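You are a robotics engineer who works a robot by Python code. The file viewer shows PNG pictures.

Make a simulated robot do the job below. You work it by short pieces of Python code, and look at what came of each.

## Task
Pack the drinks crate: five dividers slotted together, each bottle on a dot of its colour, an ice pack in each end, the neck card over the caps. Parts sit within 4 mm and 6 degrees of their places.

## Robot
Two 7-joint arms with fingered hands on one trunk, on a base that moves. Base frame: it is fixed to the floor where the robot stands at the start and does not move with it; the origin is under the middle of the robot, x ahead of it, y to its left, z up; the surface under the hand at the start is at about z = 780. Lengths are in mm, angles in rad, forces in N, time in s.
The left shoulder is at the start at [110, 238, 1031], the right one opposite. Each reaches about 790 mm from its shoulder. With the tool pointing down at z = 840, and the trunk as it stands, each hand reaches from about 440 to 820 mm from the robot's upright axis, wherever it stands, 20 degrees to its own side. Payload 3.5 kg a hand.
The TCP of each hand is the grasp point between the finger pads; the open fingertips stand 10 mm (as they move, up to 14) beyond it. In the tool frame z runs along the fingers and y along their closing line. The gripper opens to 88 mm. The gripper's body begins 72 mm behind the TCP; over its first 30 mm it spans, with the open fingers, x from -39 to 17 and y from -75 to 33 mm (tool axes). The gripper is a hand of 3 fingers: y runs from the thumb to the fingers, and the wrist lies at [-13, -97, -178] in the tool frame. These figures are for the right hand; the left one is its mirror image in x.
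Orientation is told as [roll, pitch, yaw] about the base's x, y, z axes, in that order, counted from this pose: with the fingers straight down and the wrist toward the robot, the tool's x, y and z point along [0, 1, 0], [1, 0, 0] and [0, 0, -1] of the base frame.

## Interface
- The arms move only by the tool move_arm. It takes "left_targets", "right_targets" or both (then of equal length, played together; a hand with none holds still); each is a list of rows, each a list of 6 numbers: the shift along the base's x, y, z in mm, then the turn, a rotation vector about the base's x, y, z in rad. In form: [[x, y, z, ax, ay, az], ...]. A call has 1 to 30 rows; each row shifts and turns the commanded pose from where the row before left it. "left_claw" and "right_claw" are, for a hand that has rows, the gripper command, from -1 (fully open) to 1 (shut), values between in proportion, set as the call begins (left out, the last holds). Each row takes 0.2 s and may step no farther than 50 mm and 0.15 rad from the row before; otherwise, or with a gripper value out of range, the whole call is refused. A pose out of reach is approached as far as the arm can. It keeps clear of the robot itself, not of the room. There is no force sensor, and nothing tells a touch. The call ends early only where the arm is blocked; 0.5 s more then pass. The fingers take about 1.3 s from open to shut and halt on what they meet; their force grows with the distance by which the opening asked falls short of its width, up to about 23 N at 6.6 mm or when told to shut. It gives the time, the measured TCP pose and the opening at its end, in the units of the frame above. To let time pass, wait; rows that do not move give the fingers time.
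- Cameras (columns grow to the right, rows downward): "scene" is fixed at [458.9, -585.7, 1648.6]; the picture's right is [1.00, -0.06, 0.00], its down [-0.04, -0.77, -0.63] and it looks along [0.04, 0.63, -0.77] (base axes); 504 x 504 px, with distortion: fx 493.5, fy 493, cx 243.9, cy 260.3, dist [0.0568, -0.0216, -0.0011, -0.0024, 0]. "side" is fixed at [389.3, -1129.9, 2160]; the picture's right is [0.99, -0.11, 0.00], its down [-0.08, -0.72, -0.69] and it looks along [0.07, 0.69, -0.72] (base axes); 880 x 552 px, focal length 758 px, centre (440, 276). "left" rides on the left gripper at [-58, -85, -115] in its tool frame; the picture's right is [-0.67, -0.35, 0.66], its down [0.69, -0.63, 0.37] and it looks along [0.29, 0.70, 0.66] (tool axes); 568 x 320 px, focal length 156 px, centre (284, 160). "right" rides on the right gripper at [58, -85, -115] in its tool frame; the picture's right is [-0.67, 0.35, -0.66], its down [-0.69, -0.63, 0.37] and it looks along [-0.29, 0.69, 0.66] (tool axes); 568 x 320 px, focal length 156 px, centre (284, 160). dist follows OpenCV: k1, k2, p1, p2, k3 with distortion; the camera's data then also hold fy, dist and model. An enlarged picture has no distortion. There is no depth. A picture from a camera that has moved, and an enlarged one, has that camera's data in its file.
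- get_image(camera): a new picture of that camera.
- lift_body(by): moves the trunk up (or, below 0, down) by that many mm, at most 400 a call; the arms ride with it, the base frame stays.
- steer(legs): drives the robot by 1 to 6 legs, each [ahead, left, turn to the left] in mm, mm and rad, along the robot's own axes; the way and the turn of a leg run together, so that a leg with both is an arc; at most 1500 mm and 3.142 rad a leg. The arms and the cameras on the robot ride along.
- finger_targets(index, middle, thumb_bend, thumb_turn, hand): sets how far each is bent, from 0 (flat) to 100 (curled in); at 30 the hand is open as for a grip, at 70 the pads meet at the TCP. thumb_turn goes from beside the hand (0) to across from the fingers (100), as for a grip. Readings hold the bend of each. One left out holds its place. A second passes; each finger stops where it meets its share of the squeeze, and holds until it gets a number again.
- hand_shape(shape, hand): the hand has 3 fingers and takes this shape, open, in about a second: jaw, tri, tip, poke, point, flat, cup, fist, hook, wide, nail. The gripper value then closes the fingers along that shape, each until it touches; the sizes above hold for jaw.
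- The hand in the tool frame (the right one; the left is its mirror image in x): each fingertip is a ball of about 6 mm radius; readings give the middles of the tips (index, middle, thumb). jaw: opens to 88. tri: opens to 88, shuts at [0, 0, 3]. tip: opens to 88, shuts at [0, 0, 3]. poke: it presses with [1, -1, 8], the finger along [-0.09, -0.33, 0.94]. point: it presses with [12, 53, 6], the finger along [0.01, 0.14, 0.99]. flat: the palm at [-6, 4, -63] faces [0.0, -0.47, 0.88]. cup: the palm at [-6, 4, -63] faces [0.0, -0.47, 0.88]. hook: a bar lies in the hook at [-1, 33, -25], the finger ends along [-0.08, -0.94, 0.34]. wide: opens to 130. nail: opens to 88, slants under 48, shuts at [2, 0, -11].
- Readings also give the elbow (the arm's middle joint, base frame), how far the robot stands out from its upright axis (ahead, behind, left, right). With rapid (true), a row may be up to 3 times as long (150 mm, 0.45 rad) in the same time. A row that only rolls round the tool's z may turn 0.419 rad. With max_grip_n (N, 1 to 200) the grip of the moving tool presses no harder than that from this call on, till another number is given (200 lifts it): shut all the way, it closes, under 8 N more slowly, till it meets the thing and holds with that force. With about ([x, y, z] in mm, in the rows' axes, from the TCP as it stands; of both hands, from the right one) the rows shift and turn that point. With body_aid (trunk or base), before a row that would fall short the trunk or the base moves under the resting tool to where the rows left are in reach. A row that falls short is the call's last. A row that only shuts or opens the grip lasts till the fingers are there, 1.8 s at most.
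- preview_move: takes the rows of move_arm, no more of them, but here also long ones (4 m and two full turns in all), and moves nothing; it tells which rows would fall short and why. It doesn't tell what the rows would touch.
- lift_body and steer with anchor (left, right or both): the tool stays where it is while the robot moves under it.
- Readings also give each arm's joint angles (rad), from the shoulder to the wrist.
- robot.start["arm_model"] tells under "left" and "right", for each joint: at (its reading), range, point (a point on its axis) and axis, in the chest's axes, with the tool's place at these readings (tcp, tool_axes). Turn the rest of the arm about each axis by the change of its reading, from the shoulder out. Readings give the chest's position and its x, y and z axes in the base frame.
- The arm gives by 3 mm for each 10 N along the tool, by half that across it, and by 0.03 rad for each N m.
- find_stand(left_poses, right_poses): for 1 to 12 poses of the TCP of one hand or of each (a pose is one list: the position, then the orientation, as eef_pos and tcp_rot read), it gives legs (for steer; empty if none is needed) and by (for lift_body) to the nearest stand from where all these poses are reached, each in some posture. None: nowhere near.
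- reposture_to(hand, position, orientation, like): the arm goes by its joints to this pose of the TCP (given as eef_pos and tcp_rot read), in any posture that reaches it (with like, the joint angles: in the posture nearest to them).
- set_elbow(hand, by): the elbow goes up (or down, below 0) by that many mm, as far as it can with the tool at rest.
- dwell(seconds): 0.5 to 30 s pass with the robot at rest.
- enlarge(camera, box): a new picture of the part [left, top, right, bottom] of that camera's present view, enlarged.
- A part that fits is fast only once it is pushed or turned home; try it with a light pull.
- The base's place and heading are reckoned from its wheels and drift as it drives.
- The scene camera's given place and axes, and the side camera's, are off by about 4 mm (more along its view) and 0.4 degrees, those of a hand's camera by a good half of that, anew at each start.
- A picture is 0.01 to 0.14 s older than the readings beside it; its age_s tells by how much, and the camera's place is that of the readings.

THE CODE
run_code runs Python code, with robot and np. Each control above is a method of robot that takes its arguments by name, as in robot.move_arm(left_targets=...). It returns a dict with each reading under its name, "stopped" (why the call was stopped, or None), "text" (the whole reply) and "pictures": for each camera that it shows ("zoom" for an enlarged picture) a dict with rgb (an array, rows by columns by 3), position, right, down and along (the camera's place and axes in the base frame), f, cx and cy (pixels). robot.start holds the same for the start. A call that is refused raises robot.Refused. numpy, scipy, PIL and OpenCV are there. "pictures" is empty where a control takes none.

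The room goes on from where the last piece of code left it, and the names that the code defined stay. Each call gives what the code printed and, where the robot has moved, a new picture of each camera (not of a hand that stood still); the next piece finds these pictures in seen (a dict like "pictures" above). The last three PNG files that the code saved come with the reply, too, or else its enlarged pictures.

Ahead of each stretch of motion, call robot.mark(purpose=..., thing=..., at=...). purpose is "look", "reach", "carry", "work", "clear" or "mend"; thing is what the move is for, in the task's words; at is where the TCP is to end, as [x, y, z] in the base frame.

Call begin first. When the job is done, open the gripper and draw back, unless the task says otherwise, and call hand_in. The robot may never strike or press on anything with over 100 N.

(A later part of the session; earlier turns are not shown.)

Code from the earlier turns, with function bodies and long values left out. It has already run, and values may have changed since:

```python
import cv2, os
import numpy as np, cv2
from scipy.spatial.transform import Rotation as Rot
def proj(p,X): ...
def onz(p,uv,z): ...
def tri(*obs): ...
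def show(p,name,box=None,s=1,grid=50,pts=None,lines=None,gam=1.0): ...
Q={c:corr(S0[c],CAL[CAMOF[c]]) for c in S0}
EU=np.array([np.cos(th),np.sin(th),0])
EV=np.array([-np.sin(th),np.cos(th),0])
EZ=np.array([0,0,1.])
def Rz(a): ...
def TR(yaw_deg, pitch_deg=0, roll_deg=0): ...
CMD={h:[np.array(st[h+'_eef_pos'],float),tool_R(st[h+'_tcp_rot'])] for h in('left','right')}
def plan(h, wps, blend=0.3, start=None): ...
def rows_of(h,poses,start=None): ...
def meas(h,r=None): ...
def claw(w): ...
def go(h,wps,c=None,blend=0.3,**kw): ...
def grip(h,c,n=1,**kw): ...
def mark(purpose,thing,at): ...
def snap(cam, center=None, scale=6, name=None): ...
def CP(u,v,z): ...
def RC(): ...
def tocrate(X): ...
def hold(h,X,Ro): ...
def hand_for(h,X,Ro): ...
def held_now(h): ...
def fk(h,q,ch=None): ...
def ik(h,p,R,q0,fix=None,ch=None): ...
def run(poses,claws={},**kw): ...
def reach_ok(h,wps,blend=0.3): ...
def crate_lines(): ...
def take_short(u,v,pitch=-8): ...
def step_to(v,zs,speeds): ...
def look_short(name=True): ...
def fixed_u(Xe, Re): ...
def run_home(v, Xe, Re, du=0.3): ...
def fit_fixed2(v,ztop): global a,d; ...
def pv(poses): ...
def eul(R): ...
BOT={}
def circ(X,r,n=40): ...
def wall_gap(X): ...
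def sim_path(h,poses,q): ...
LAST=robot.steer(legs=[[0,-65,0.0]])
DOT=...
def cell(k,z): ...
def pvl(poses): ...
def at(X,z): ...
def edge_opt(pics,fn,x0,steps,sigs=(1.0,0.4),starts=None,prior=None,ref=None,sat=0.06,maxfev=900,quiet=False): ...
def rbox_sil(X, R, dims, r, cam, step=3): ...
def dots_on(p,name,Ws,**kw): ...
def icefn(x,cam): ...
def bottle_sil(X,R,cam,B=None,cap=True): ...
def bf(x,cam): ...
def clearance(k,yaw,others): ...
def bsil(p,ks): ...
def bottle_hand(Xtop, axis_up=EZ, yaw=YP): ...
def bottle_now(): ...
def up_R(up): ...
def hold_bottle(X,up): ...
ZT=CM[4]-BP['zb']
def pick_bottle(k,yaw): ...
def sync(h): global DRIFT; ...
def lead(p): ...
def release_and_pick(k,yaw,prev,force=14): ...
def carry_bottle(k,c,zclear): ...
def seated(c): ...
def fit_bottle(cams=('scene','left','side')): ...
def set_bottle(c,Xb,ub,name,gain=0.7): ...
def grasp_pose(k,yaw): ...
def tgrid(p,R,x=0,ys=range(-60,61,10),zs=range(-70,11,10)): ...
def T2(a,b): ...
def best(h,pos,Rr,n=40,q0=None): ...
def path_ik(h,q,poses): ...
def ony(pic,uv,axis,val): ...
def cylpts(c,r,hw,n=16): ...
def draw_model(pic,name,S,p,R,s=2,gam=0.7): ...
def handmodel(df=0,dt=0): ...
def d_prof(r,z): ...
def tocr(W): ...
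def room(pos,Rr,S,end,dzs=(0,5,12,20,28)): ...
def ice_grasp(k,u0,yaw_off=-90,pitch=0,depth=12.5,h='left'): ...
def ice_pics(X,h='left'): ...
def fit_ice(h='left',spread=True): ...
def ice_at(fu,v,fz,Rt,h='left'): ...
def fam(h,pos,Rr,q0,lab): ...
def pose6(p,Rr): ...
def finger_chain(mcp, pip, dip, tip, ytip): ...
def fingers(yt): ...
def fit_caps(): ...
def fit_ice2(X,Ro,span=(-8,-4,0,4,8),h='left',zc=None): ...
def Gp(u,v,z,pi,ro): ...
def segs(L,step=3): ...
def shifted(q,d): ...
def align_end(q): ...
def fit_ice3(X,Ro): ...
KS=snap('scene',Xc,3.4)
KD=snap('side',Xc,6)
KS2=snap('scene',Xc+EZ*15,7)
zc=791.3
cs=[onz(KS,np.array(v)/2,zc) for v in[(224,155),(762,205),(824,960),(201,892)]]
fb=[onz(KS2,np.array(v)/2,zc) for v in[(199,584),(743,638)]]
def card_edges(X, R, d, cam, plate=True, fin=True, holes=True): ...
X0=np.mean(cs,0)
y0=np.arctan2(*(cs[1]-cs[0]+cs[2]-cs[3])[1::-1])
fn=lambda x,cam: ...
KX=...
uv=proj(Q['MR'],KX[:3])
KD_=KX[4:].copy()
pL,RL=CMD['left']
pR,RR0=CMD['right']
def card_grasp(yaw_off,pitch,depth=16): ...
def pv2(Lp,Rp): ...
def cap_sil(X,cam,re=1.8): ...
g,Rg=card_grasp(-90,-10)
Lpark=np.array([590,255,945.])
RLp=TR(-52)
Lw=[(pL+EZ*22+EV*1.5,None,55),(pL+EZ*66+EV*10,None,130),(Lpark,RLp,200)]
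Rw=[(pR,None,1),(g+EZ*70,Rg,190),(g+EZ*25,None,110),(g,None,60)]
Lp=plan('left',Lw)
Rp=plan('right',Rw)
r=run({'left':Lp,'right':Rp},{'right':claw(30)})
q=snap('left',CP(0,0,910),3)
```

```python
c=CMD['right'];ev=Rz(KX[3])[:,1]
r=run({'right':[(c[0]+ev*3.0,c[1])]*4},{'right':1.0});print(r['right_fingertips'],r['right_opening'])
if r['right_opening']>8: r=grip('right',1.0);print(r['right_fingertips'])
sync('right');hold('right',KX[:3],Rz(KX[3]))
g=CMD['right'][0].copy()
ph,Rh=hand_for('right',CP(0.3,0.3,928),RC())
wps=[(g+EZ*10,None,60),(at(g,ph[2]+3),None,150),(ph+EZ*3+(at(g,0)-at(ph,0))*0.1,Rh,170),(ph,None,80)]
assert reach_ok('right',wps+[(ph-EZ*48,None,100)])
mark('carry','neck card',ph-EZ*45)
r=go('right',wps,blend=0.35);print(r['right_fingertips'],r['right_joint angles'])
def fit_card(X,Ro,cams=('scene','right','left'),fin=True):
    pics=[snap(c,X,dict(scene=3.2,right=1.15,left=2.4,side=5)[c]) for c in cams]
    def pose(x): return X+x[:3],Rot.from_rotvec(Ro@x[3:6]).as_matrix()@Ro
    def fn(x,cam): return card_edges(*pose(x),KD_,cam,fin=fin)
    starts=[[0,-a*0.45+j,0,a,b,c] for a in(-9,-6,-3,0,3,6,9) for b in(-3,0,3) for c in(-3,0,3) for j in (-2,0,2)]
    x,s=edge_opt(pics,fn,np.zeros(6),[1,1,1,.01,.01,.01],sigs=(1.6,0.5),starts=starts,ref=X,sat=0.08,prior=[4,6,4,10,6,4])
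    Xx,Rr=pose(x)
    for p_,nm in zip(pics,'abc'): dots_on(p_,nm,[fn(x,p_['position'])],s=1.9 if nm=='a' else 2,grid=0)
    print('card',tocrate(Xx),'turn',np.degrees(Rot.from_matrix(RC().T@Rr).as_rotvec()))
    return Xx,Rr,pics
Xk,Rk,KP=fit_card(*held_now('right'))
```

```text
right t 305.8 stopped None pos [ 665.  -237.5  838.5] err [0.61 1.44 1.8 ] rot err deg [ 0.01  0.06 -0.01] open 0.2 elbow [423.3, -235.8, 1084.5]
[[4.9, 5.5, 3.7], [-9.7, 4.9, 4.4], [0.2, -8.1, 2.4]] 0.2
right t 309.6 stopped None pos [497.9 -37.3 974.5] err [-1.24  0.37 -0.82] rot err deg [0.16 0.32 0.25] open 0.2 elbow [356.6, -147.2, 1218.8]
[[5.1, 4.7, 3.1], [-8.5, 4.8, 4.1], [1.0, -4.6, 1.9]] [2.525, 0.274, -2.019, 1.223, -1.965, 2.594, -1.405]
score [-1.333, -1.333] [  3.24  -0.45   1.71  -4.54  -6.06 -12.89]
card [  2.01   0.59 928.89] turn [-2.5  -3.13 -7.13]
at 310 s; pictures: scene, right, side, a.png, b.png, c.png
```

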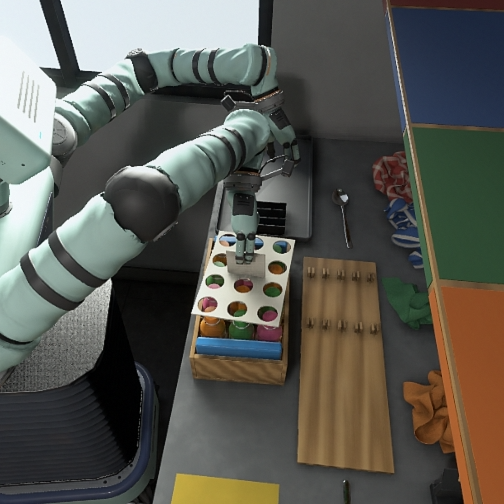

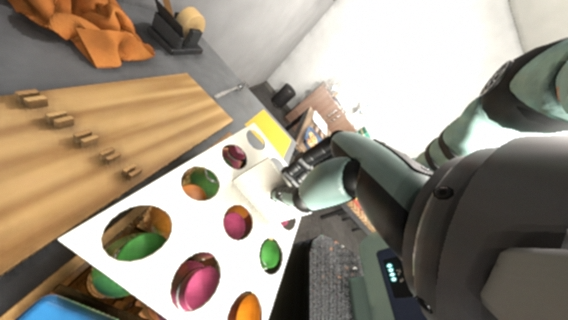

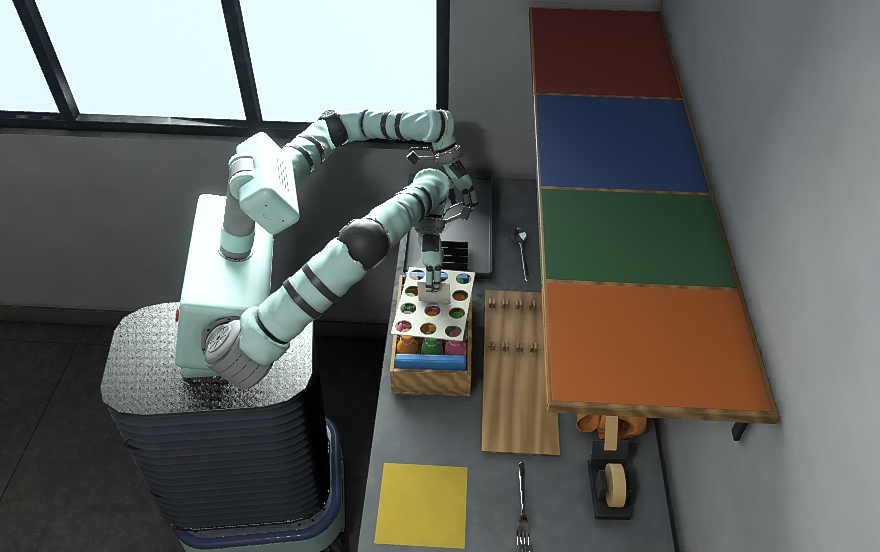

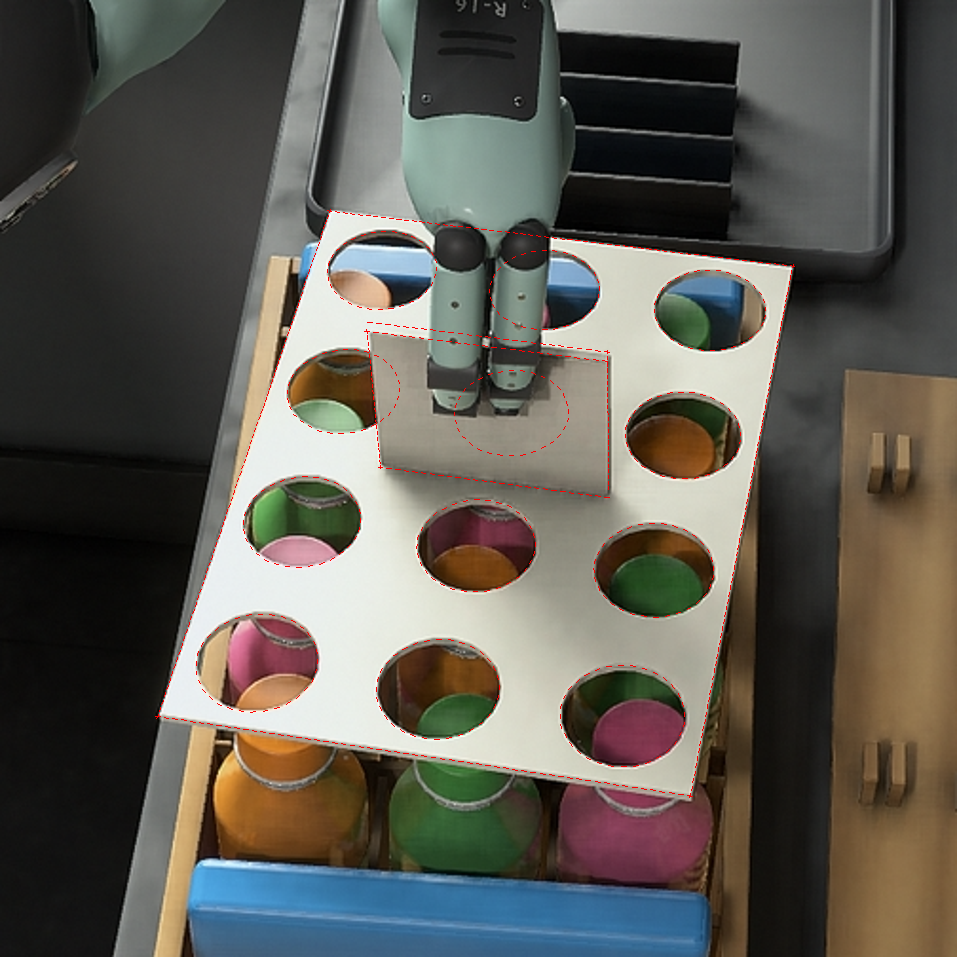

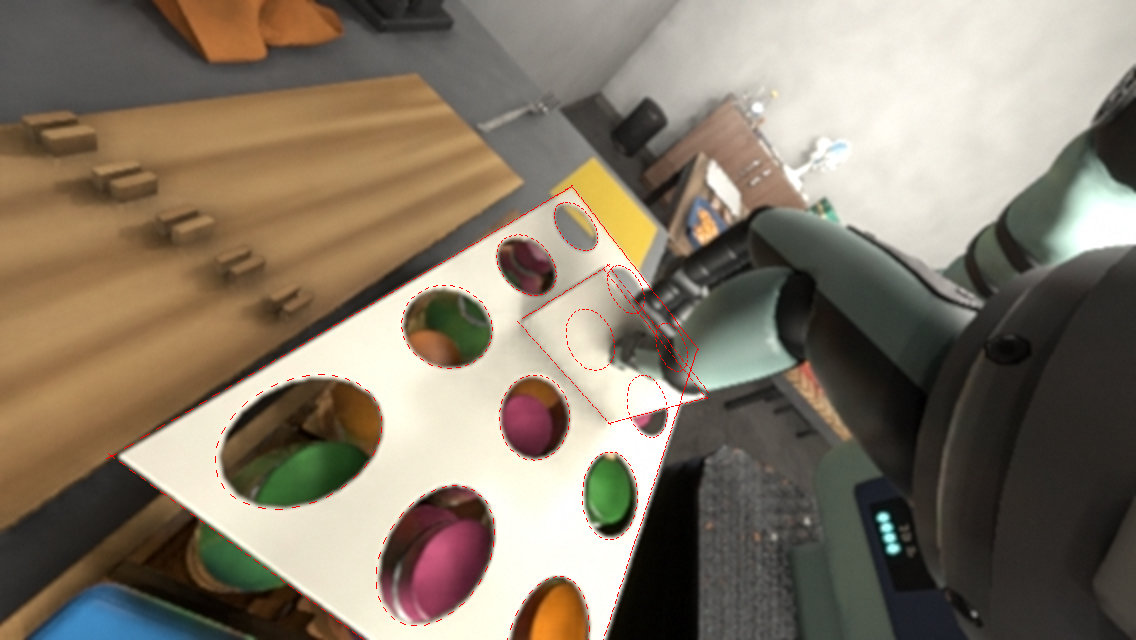

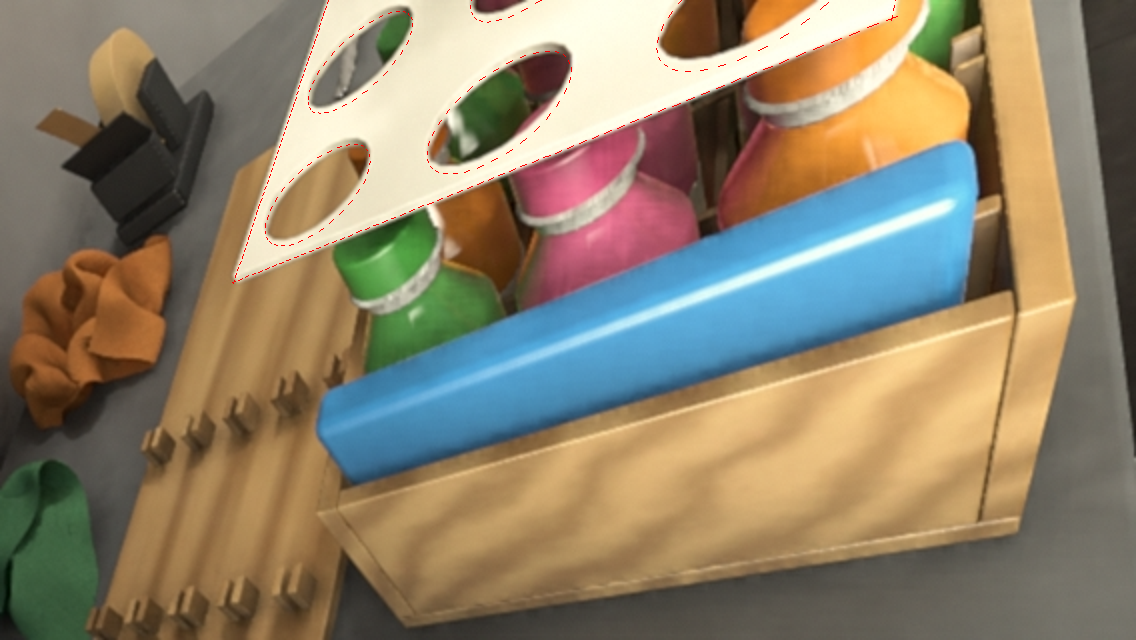

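```python
r=robot.dwell(seconds=1.5);LAST=r;print(r['right_fingertips'],r['right_bend'])
Xk2,Rk2,KP=fit_card(Xk,Rk)
for cams in (('scene','side'),):
    Xk3,Rk3,_=fit_card(Xk2,Rk2,cams)
p,R=meas('right');print([(Rk2.T@(p+R@np.array(t)-Xk2)).round(1) for t in r['right_fingertips']])
for f_ in 'abc':os.remove(f_+'.png')
```

```text
[[5.1, 4.7, 3.1], [-8.5, 4.8, 4.1], [1.0, -4.6, 1.9]] [70.0, 70.0, 71.0, 100.0]
score [-1.303, -1.302] [-0.53  1.55 -0.27  0.71  0.26  0.64]
card [  1.27   2.04 928.62] turn [-2.1  -3.   -6.75]
score [-1.464, -1.464] [ 0.34 -0.78  0.37 -0.7   0.61  0.06]
card [  1.72   1.32 928.99] turn [-2.48 -2.63 -6.73]
[array([ 7. , -5.3, 43.5]), array([-6.5, -7.1, 43.2]), array([ 1.8,  3.6, 43.6])]
at 311 s; pictures: scene, side, 855_zoom.png, 857_zoom.png, 859_zoom.png
```

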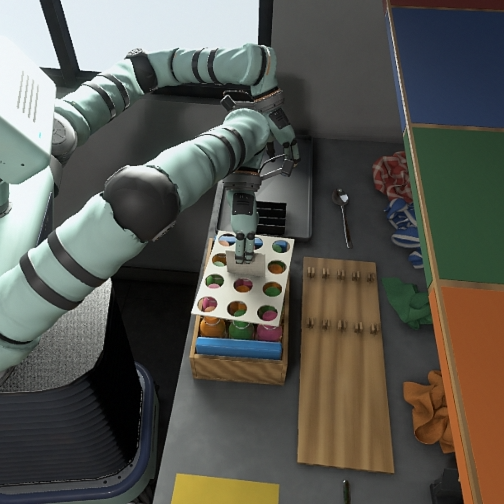

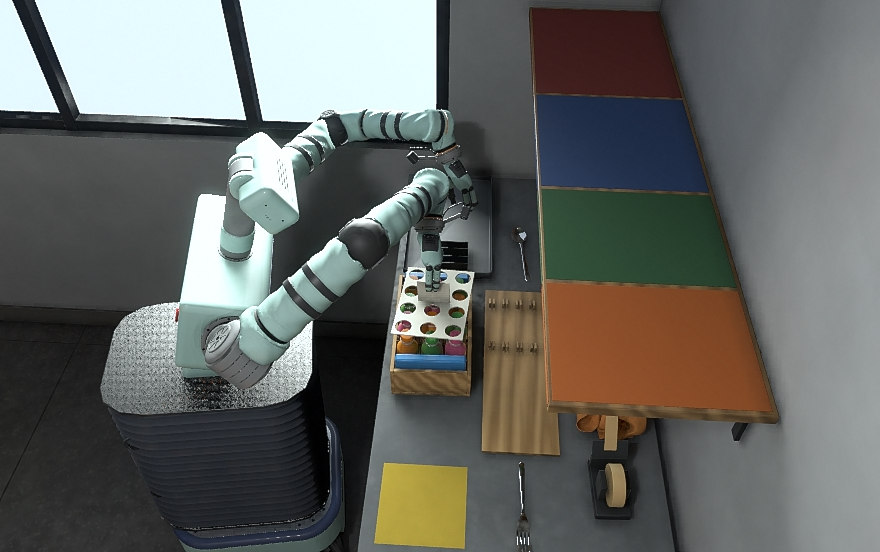

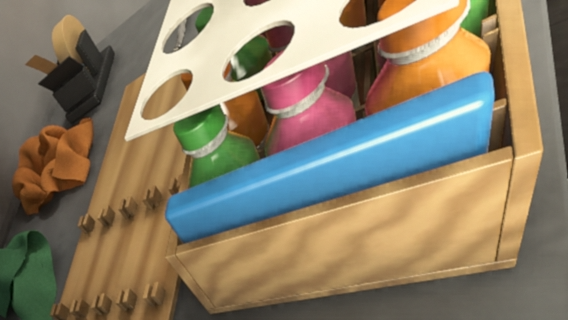

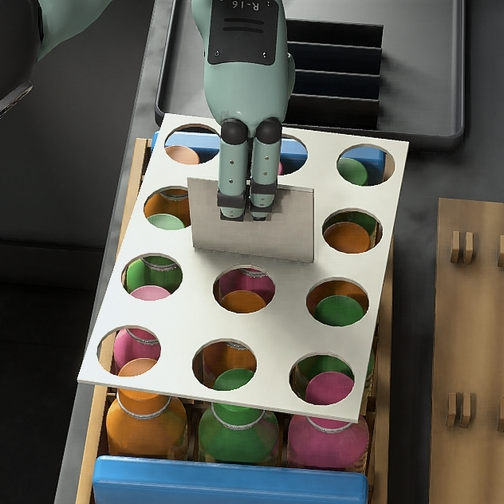

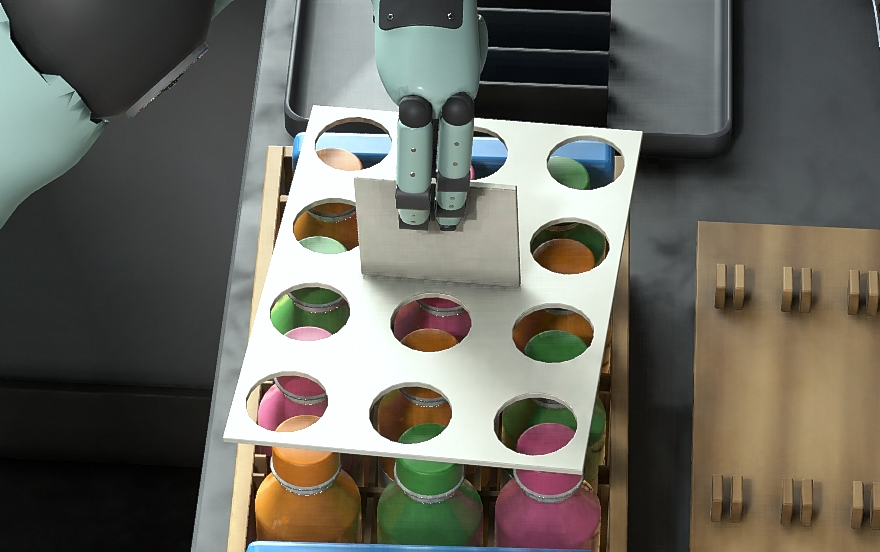

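```python
Xa=(Xk+Xk2+Xk3)/3;Ra=Rot.from_matrix([Rk,Rk2,Rk3]).mean().as_matrix()
sync('right');hold('right',Xa,Ra)
p1,R1=hand_for('right',CP(0.3,0.4,925),RC());p2=p1-EZ*4.5
wps=[(p1,R1,9),(p2,None,12)]
assert reach_ok('right',wps+[(p2-EZ*40,None,100)])
mark('carry','neck card',p2-EZ*38)
r=go('right',wps,blend=0.25);print(r['right_fingertips'],r['right_joint angles'])
Xk,Rk,KP=fit_card(*held_now('right'))
Xk3,Rk3,_=fit_card(Xk,Rk,('scene','side'))
q=snap('scene',CP(0,0,915),3.6);dots_on(q,'a',[card_edges(Xk3,Rk3,KD_,q['position'])],s=2,grid=0)
```

```text
right t 313.0 stopped None pos [499.5 -40.4 967.8] err [ 1.11 -0.77  1.3 ] rot err deg [-0.2  -0.26 -0.33] open 0.2 elbow [359.0, -162.8, 1220.2]
[[5.1, 4.7, 3.1], [-8.5, 4.8, 4.1], [1.0, -4.6, 1.9]] [2.499, 0.335, -1.958, 1.306, -1.97, 2.501, -1.398]
score [-1.31, -1.309] [-1.   -0.73 -0.7  -0.15 -0.15  0.46]
card [  0.85  -1.19 921.1 ] turn [-0.25 -0.37 -0.07]
score [-1.421, -1.421] [ 0.35 -0.38  0.39 -0.11  1.19  0.06]
card [  1.25  -1.52 921.49] turn [-0.31  0.31 -0.03]
at 313 s; pictures: scene, right, side, c.png, b.png, a.png
```

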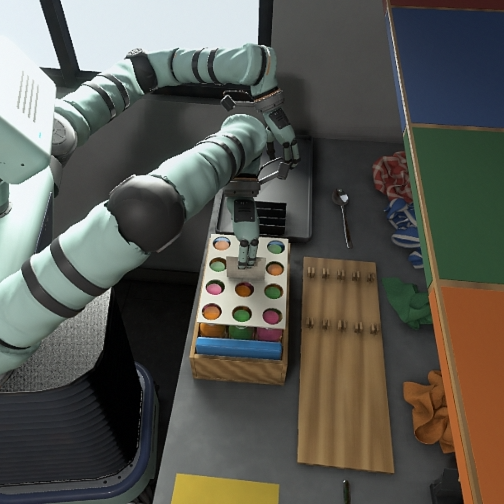

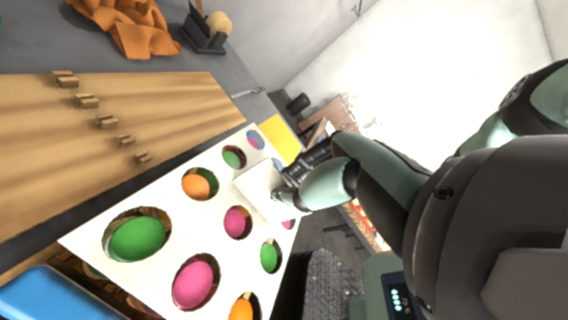

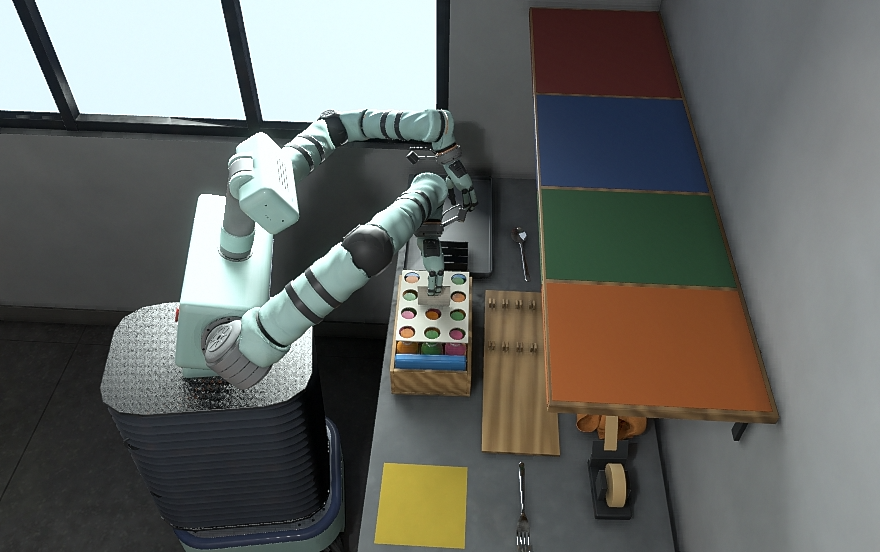

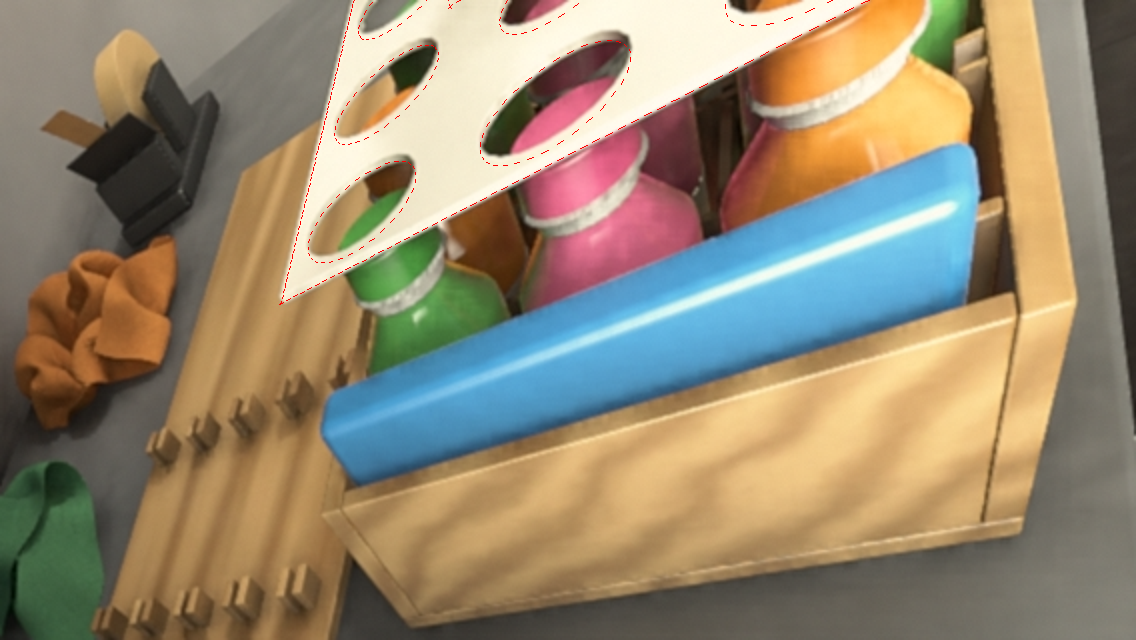

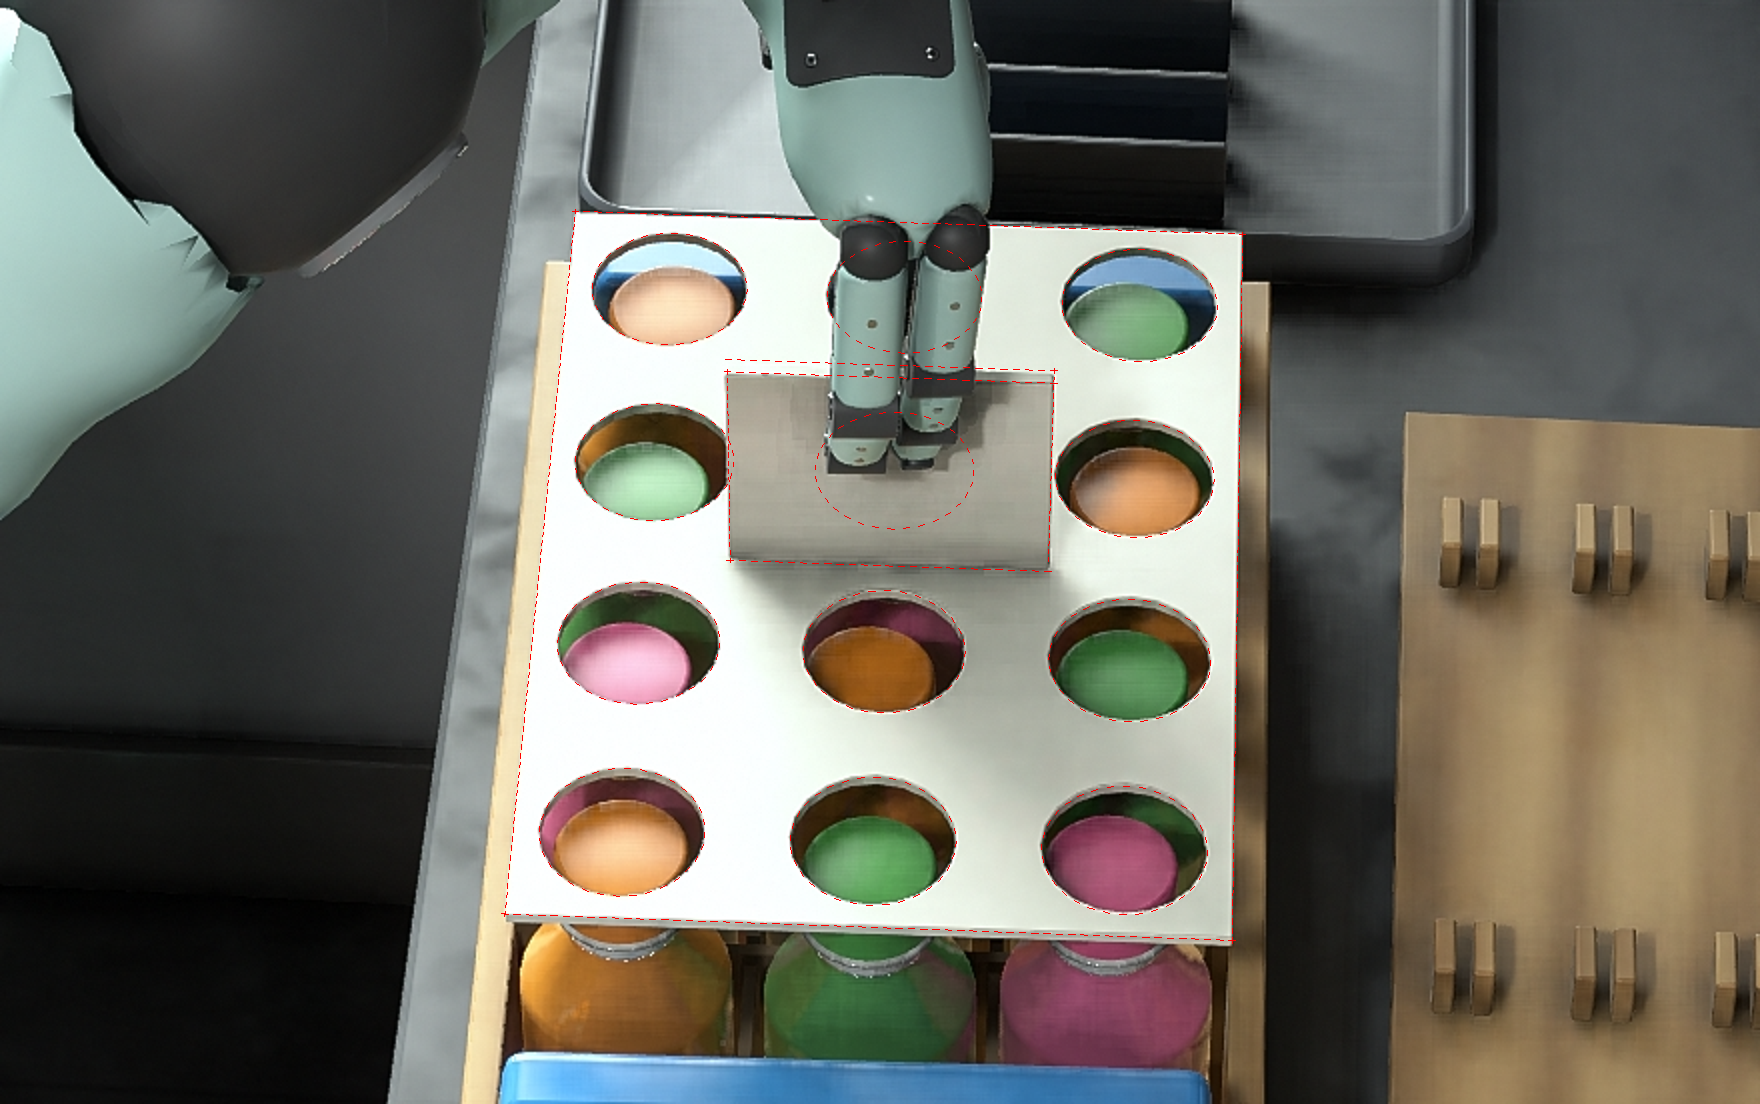

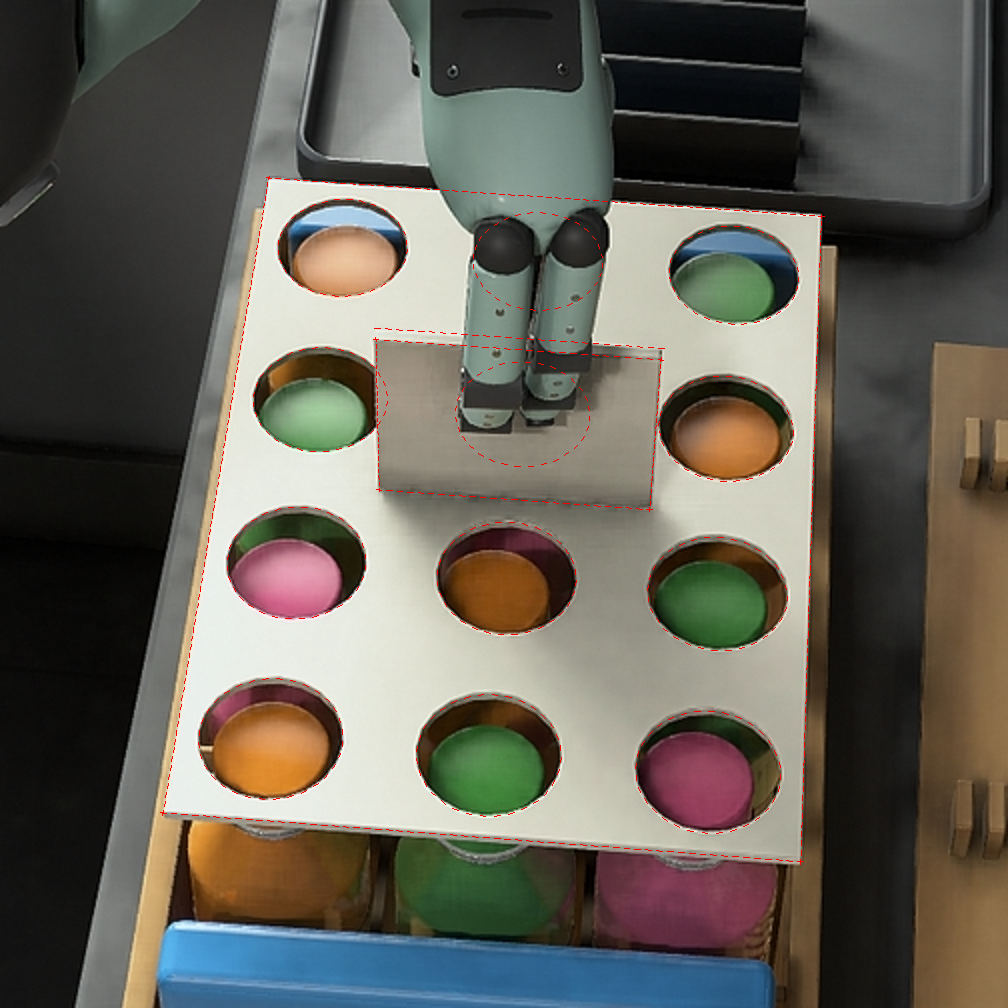

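```python
Xa=(Xk+Xk3)/2;Ra=Rot.from_matrix([Rk,Rk3]).mean().as_matrix()
sync('right');hold('right',Xa,Ra)
p1,R1=hand_for('right',CP(0.4,-0.1,917.5),RC());p2=p1-EZ*9
wps=[(p1,R1,14),(p2,None,16)]
mark('carry','neck card',p1-EZ*35)
r=go('right',wps,blend=0.2);print(r['right_fingertips'])
def card_check():
    Xx,Rr,_=fit_card(*held_now('right'),('scene','side'))
    q=snap('scene',CP(0,0,905),3.6);dots_on(q,'a',[card_edges(Xx,Rr,KD_,q['position'])],s=2,grid=0)
    q=snap('right',CP(0,0,905),1.3);show(q,'b',s=2,grid=0,gam=1.2)
    return Xx,Rr
Xk,Rk=card_check()
```

```text
right t 314.5 stopped None pos [499.4 -39.5 954.8] err [ 0.38 -0.21 -0.21] rot err deg [0.12 0.06 0.  ] open 0.2 elbow [368.6, -165.6, 1210.9]
[[4.7, 4.8, 3.3], [-11.5, 3.5, 4.1], [0.1, -5.2, 1.6]]
score [-1.279, -1.278] [-0.23 -0.25  0.23  0.05  1.06 -0.46]
card [  0.55  -0.44 908.52] turn [ 0.14  0.69 -0.26]
at 315 s; pictures: scene, right, side, a.png, b.png
```

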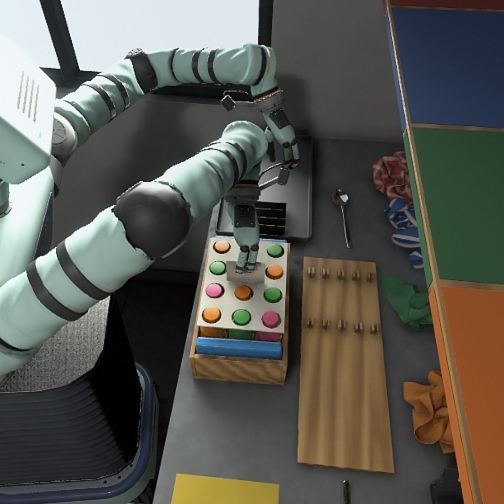

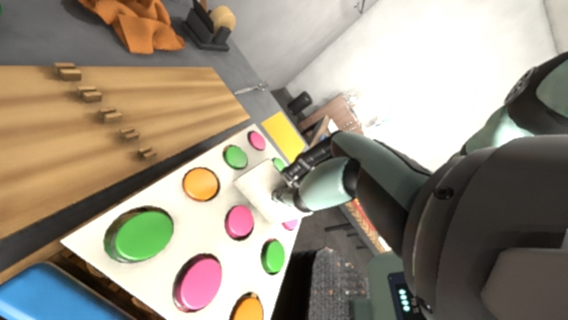

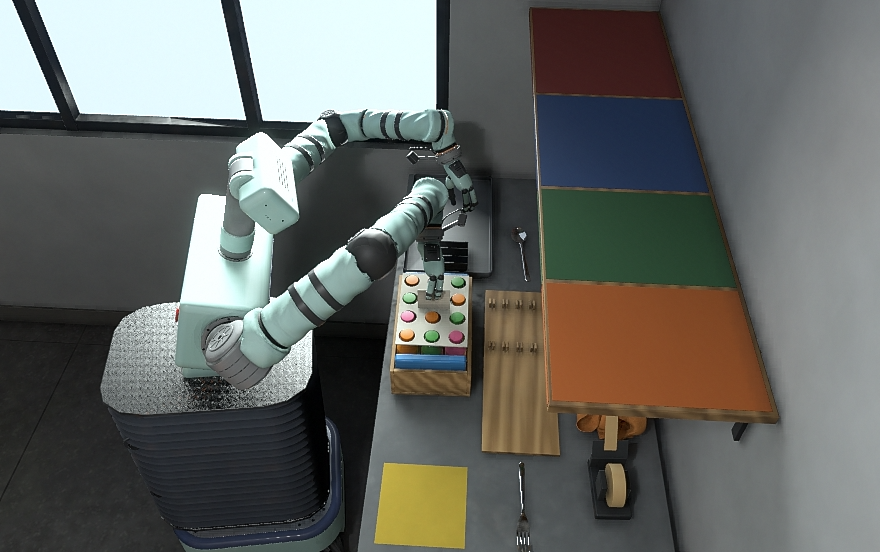

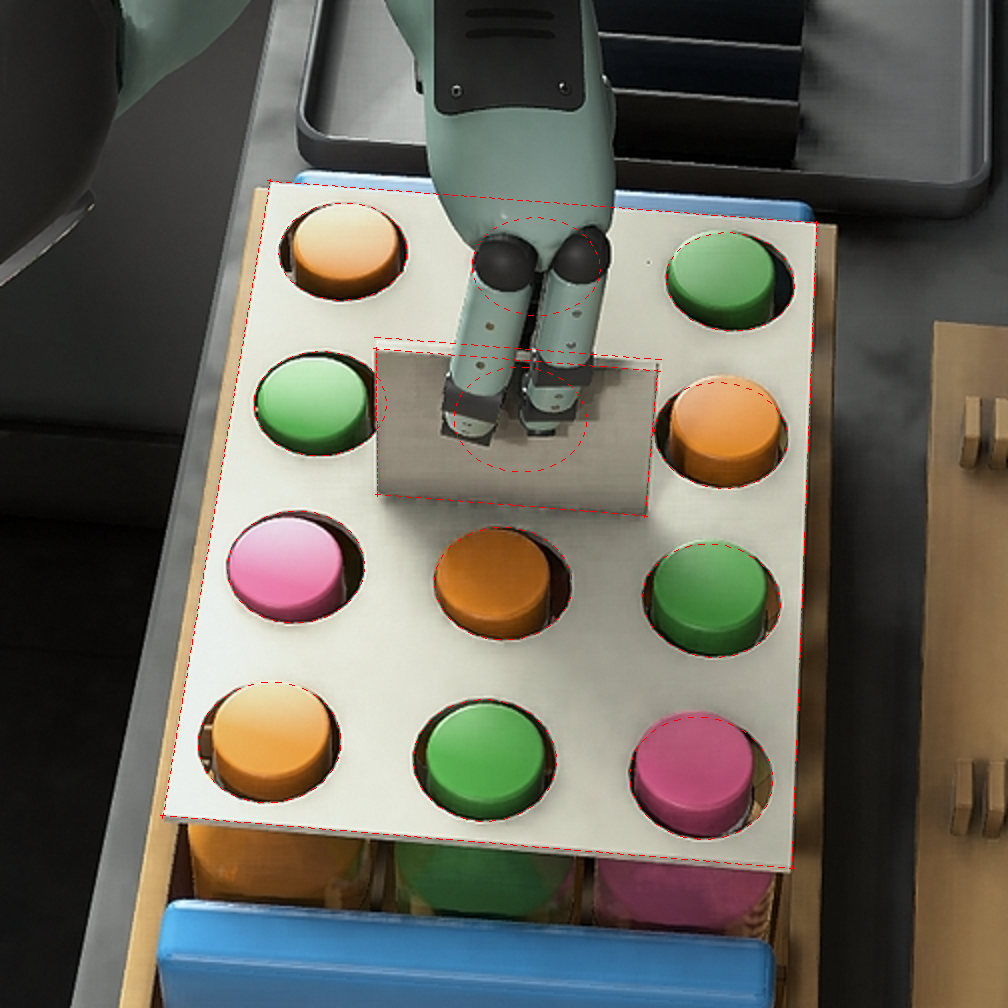

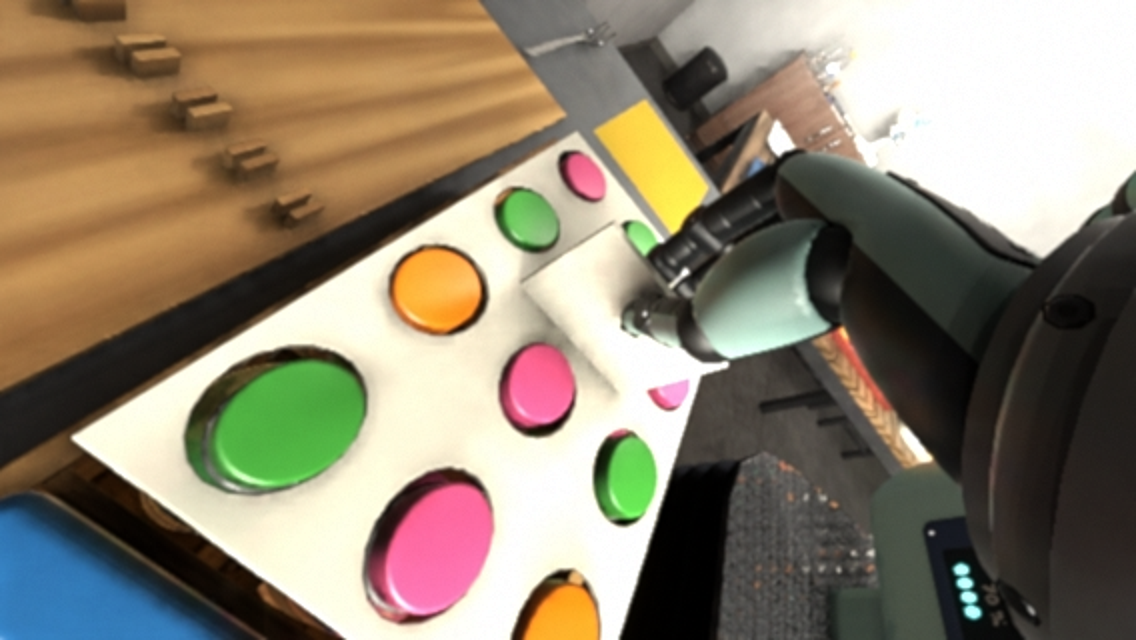

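```python
sync('right');hold('right',Xk,Rk)
p0,R0=CMD['right'];p2=p0-EU*0.5+EV*0.5-EZ*25.5
mark('carry','neck card',p2)
r=go('right',[(p0+(p2-p0)*0.35,None,26),(p2,None,17)],blend=0.2);print(r['right_fingertips'])
Xk,Rk=card_check()
p,R=meas('right');print([(Rk.T@(p+R@np.array(t)-Xk)).round(1) for t in r['right_fingertips']])
q=snap('left',CP(0,70,885),2.6);show(q,'c',s=2,grid=0,gam=1.1)
```

```text
right t 316.4 stopped None pos [498.5 -37.8 931.8] err [-0.48  1.13  2.5 ] rot err deg [ 0.   -0.   -0.11] open 0.2 elbow [377.1, -166.9, 1196.6]
[[5.3, 4.3, 2.8], [-7.3, 3.9, 3.8], [0.1, -5.2, 1.6]]
score [-1.126, -1.125] [ 0.72  0.04 -0.76 -0.3  -1.19  0.9 ]
card [  0.12   1.26 884.76] turn [-0.04  0.01  0.14]
[array([ 6.6, -3.4, 44.6]), array([-5.9, -4.6, 44.1]), array([ 0.4,  5.5, 44.8])]
at 316 s; pictures: scene, right, side, a.png, b.png, c.png
```

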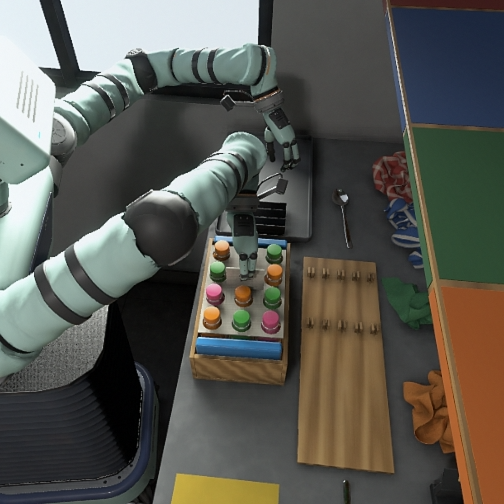

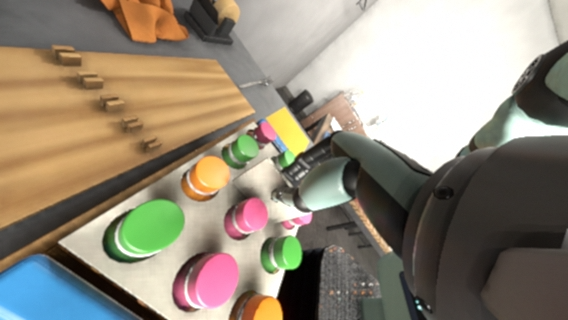

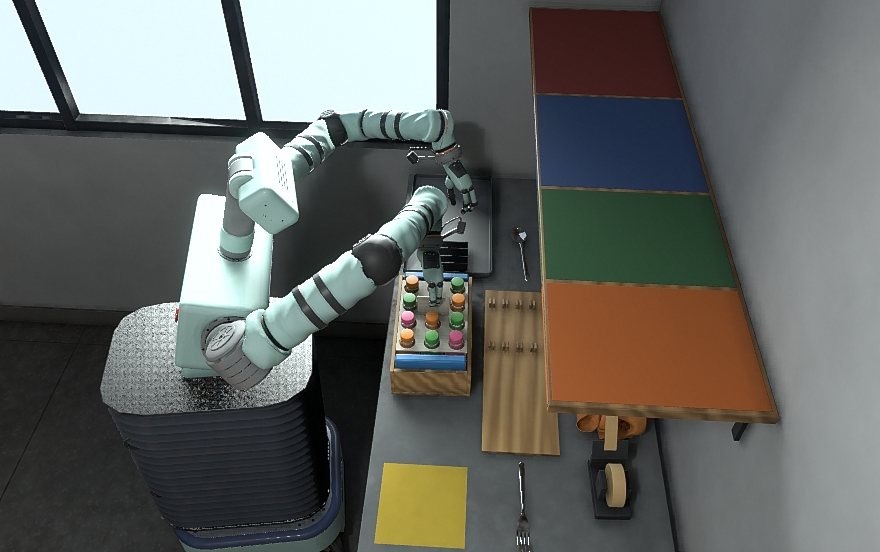

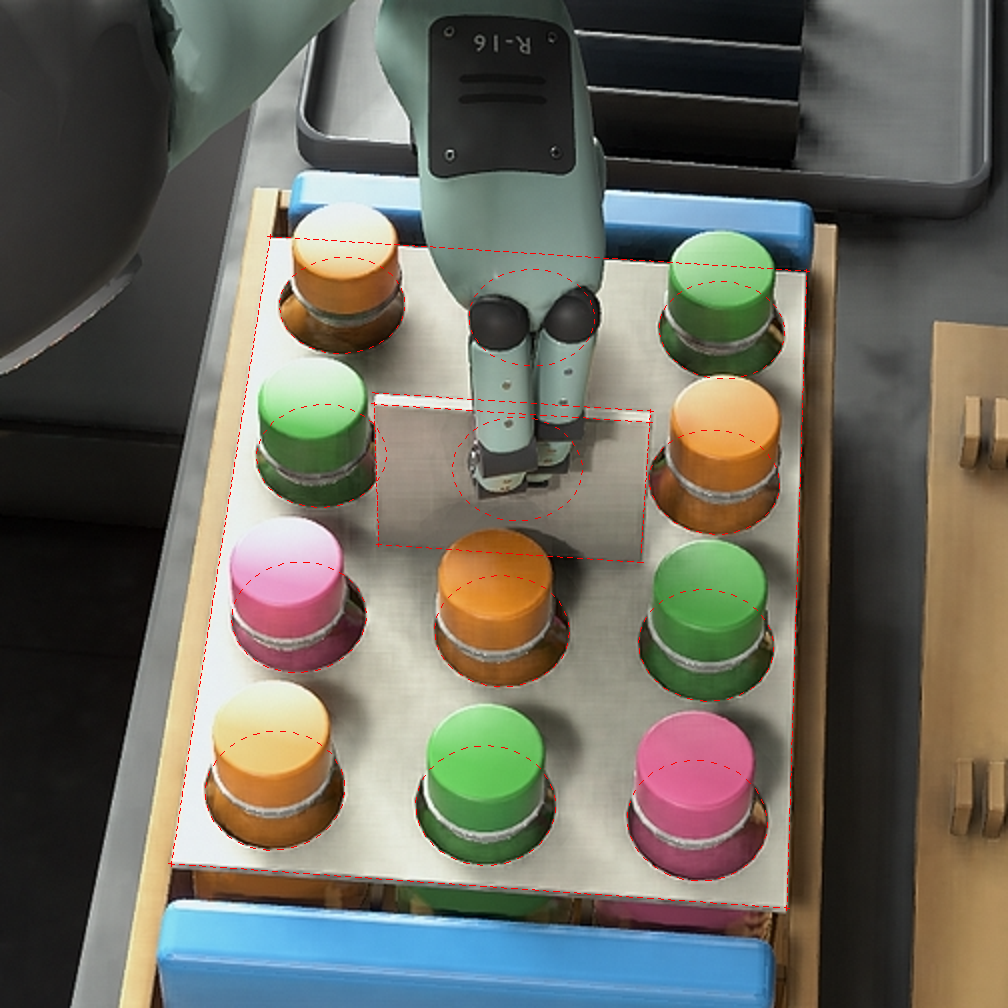

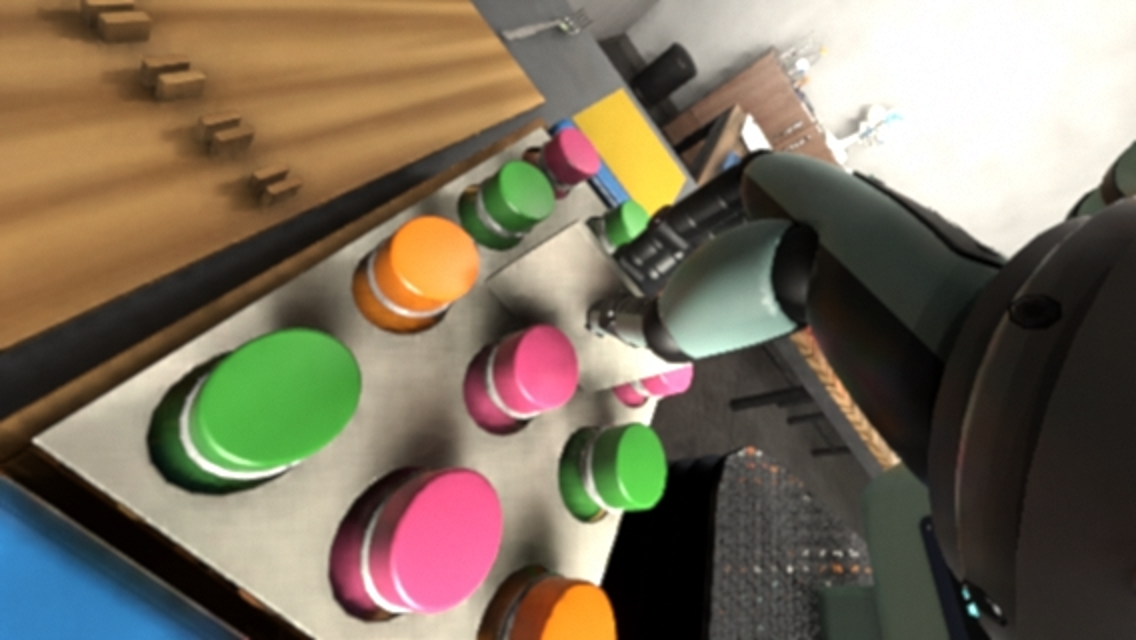

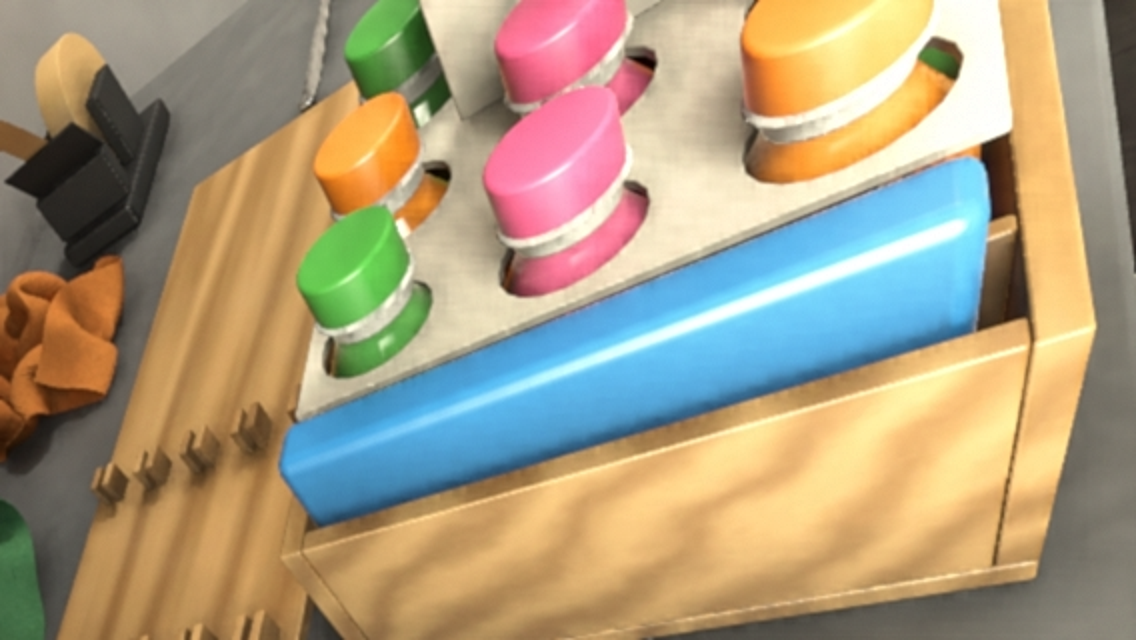

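```python
def cone_sil(X,zs,k,cam,r0=15.2,r1=22):
    # cone of radius 23 at zs below the cap's top, narrowing upward by k per mm
    apex=X+EZ*(zs+23/k);c=cam-apex;a0=np.arctan2(c[1],c[0]);t=-k*c[2]/np.hypot(c[0],c[1]);W=[];T=[]
    for s in(-1,1):
        a=a0+s*np.arccos(np.clip(t,-1,1));d=np.array([k*np.cos(a),k*np.sin(a),-1])
        W.append(apex+np.outer(np.linspace(r0,r1,14)/k,d));T.append(np.tile(d/np.linalg.norm(d),(14,1)))
    return np.vstack(W),np.vstack(T)
res=[]
for nm in('MS','MD','ML'):
    q=Q[nm];H_,W_=q['rgb'].shape[:2]
    ks=[k for k in BOT if np.all(proj(q,BOT[k]['X']-EZ*30)>30) and np.all(proj(q,BOT[k]['X']-EZ*30)<[W_-30,H_-30])]
    def fn(x,cam):
        L=[cone_sil(BOT[k]['X'],x[0],x[1],cam,17,22) for k in ks];return np.vstack([l[0] for l in L]),np.vstack([l[1] for l in L])
    if not ks: continue
    x,s=edge_opt([q],fn,[-44,0.5],[1,0.03],sigs=(0.8,0.35),starts=[[a,b] for a in(-3,0,3) for b in(-3,0,3,6)],ref=BOT[ks[0]]['X'],sat=0.05)
    print(nm,len(ks),x,'r=17.4 at',x[0]+5.6/x[1])
    uv=np.array([proj(q,BOT[k]['X']-EZ*30) for k in ks]);l,t=uv.min(0)-60;r_,b=uv.max(0)+60
    dots_on(q,{'MS':'a','MD':'b','ML':'c'}[nm],[fn(x,q['position'])],s=min(3,1300/max(r_-l,b-t)),grid=0,box=[max(l,0),max(t,0),min(r_,W_),min(b,H_)],gam=0.7)
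```

```text
score [-0.696, -0.696] [1.89 3.83]
MS 12 [-42.11   0.61] r=17.4 at -33.00253967604656
score [-0.72, -0.72] [1.89 4.21]
MD 12 [-42.11   0.63] r=17.4 at -33.16627610847194
score [-0.375, -0.375] [ 3.71 -5.14]
ML 12 [-40.29   0.35] r=17.4 at -24.095886359569104
at 316 s; pictures: a.png, b.png, c.png
```

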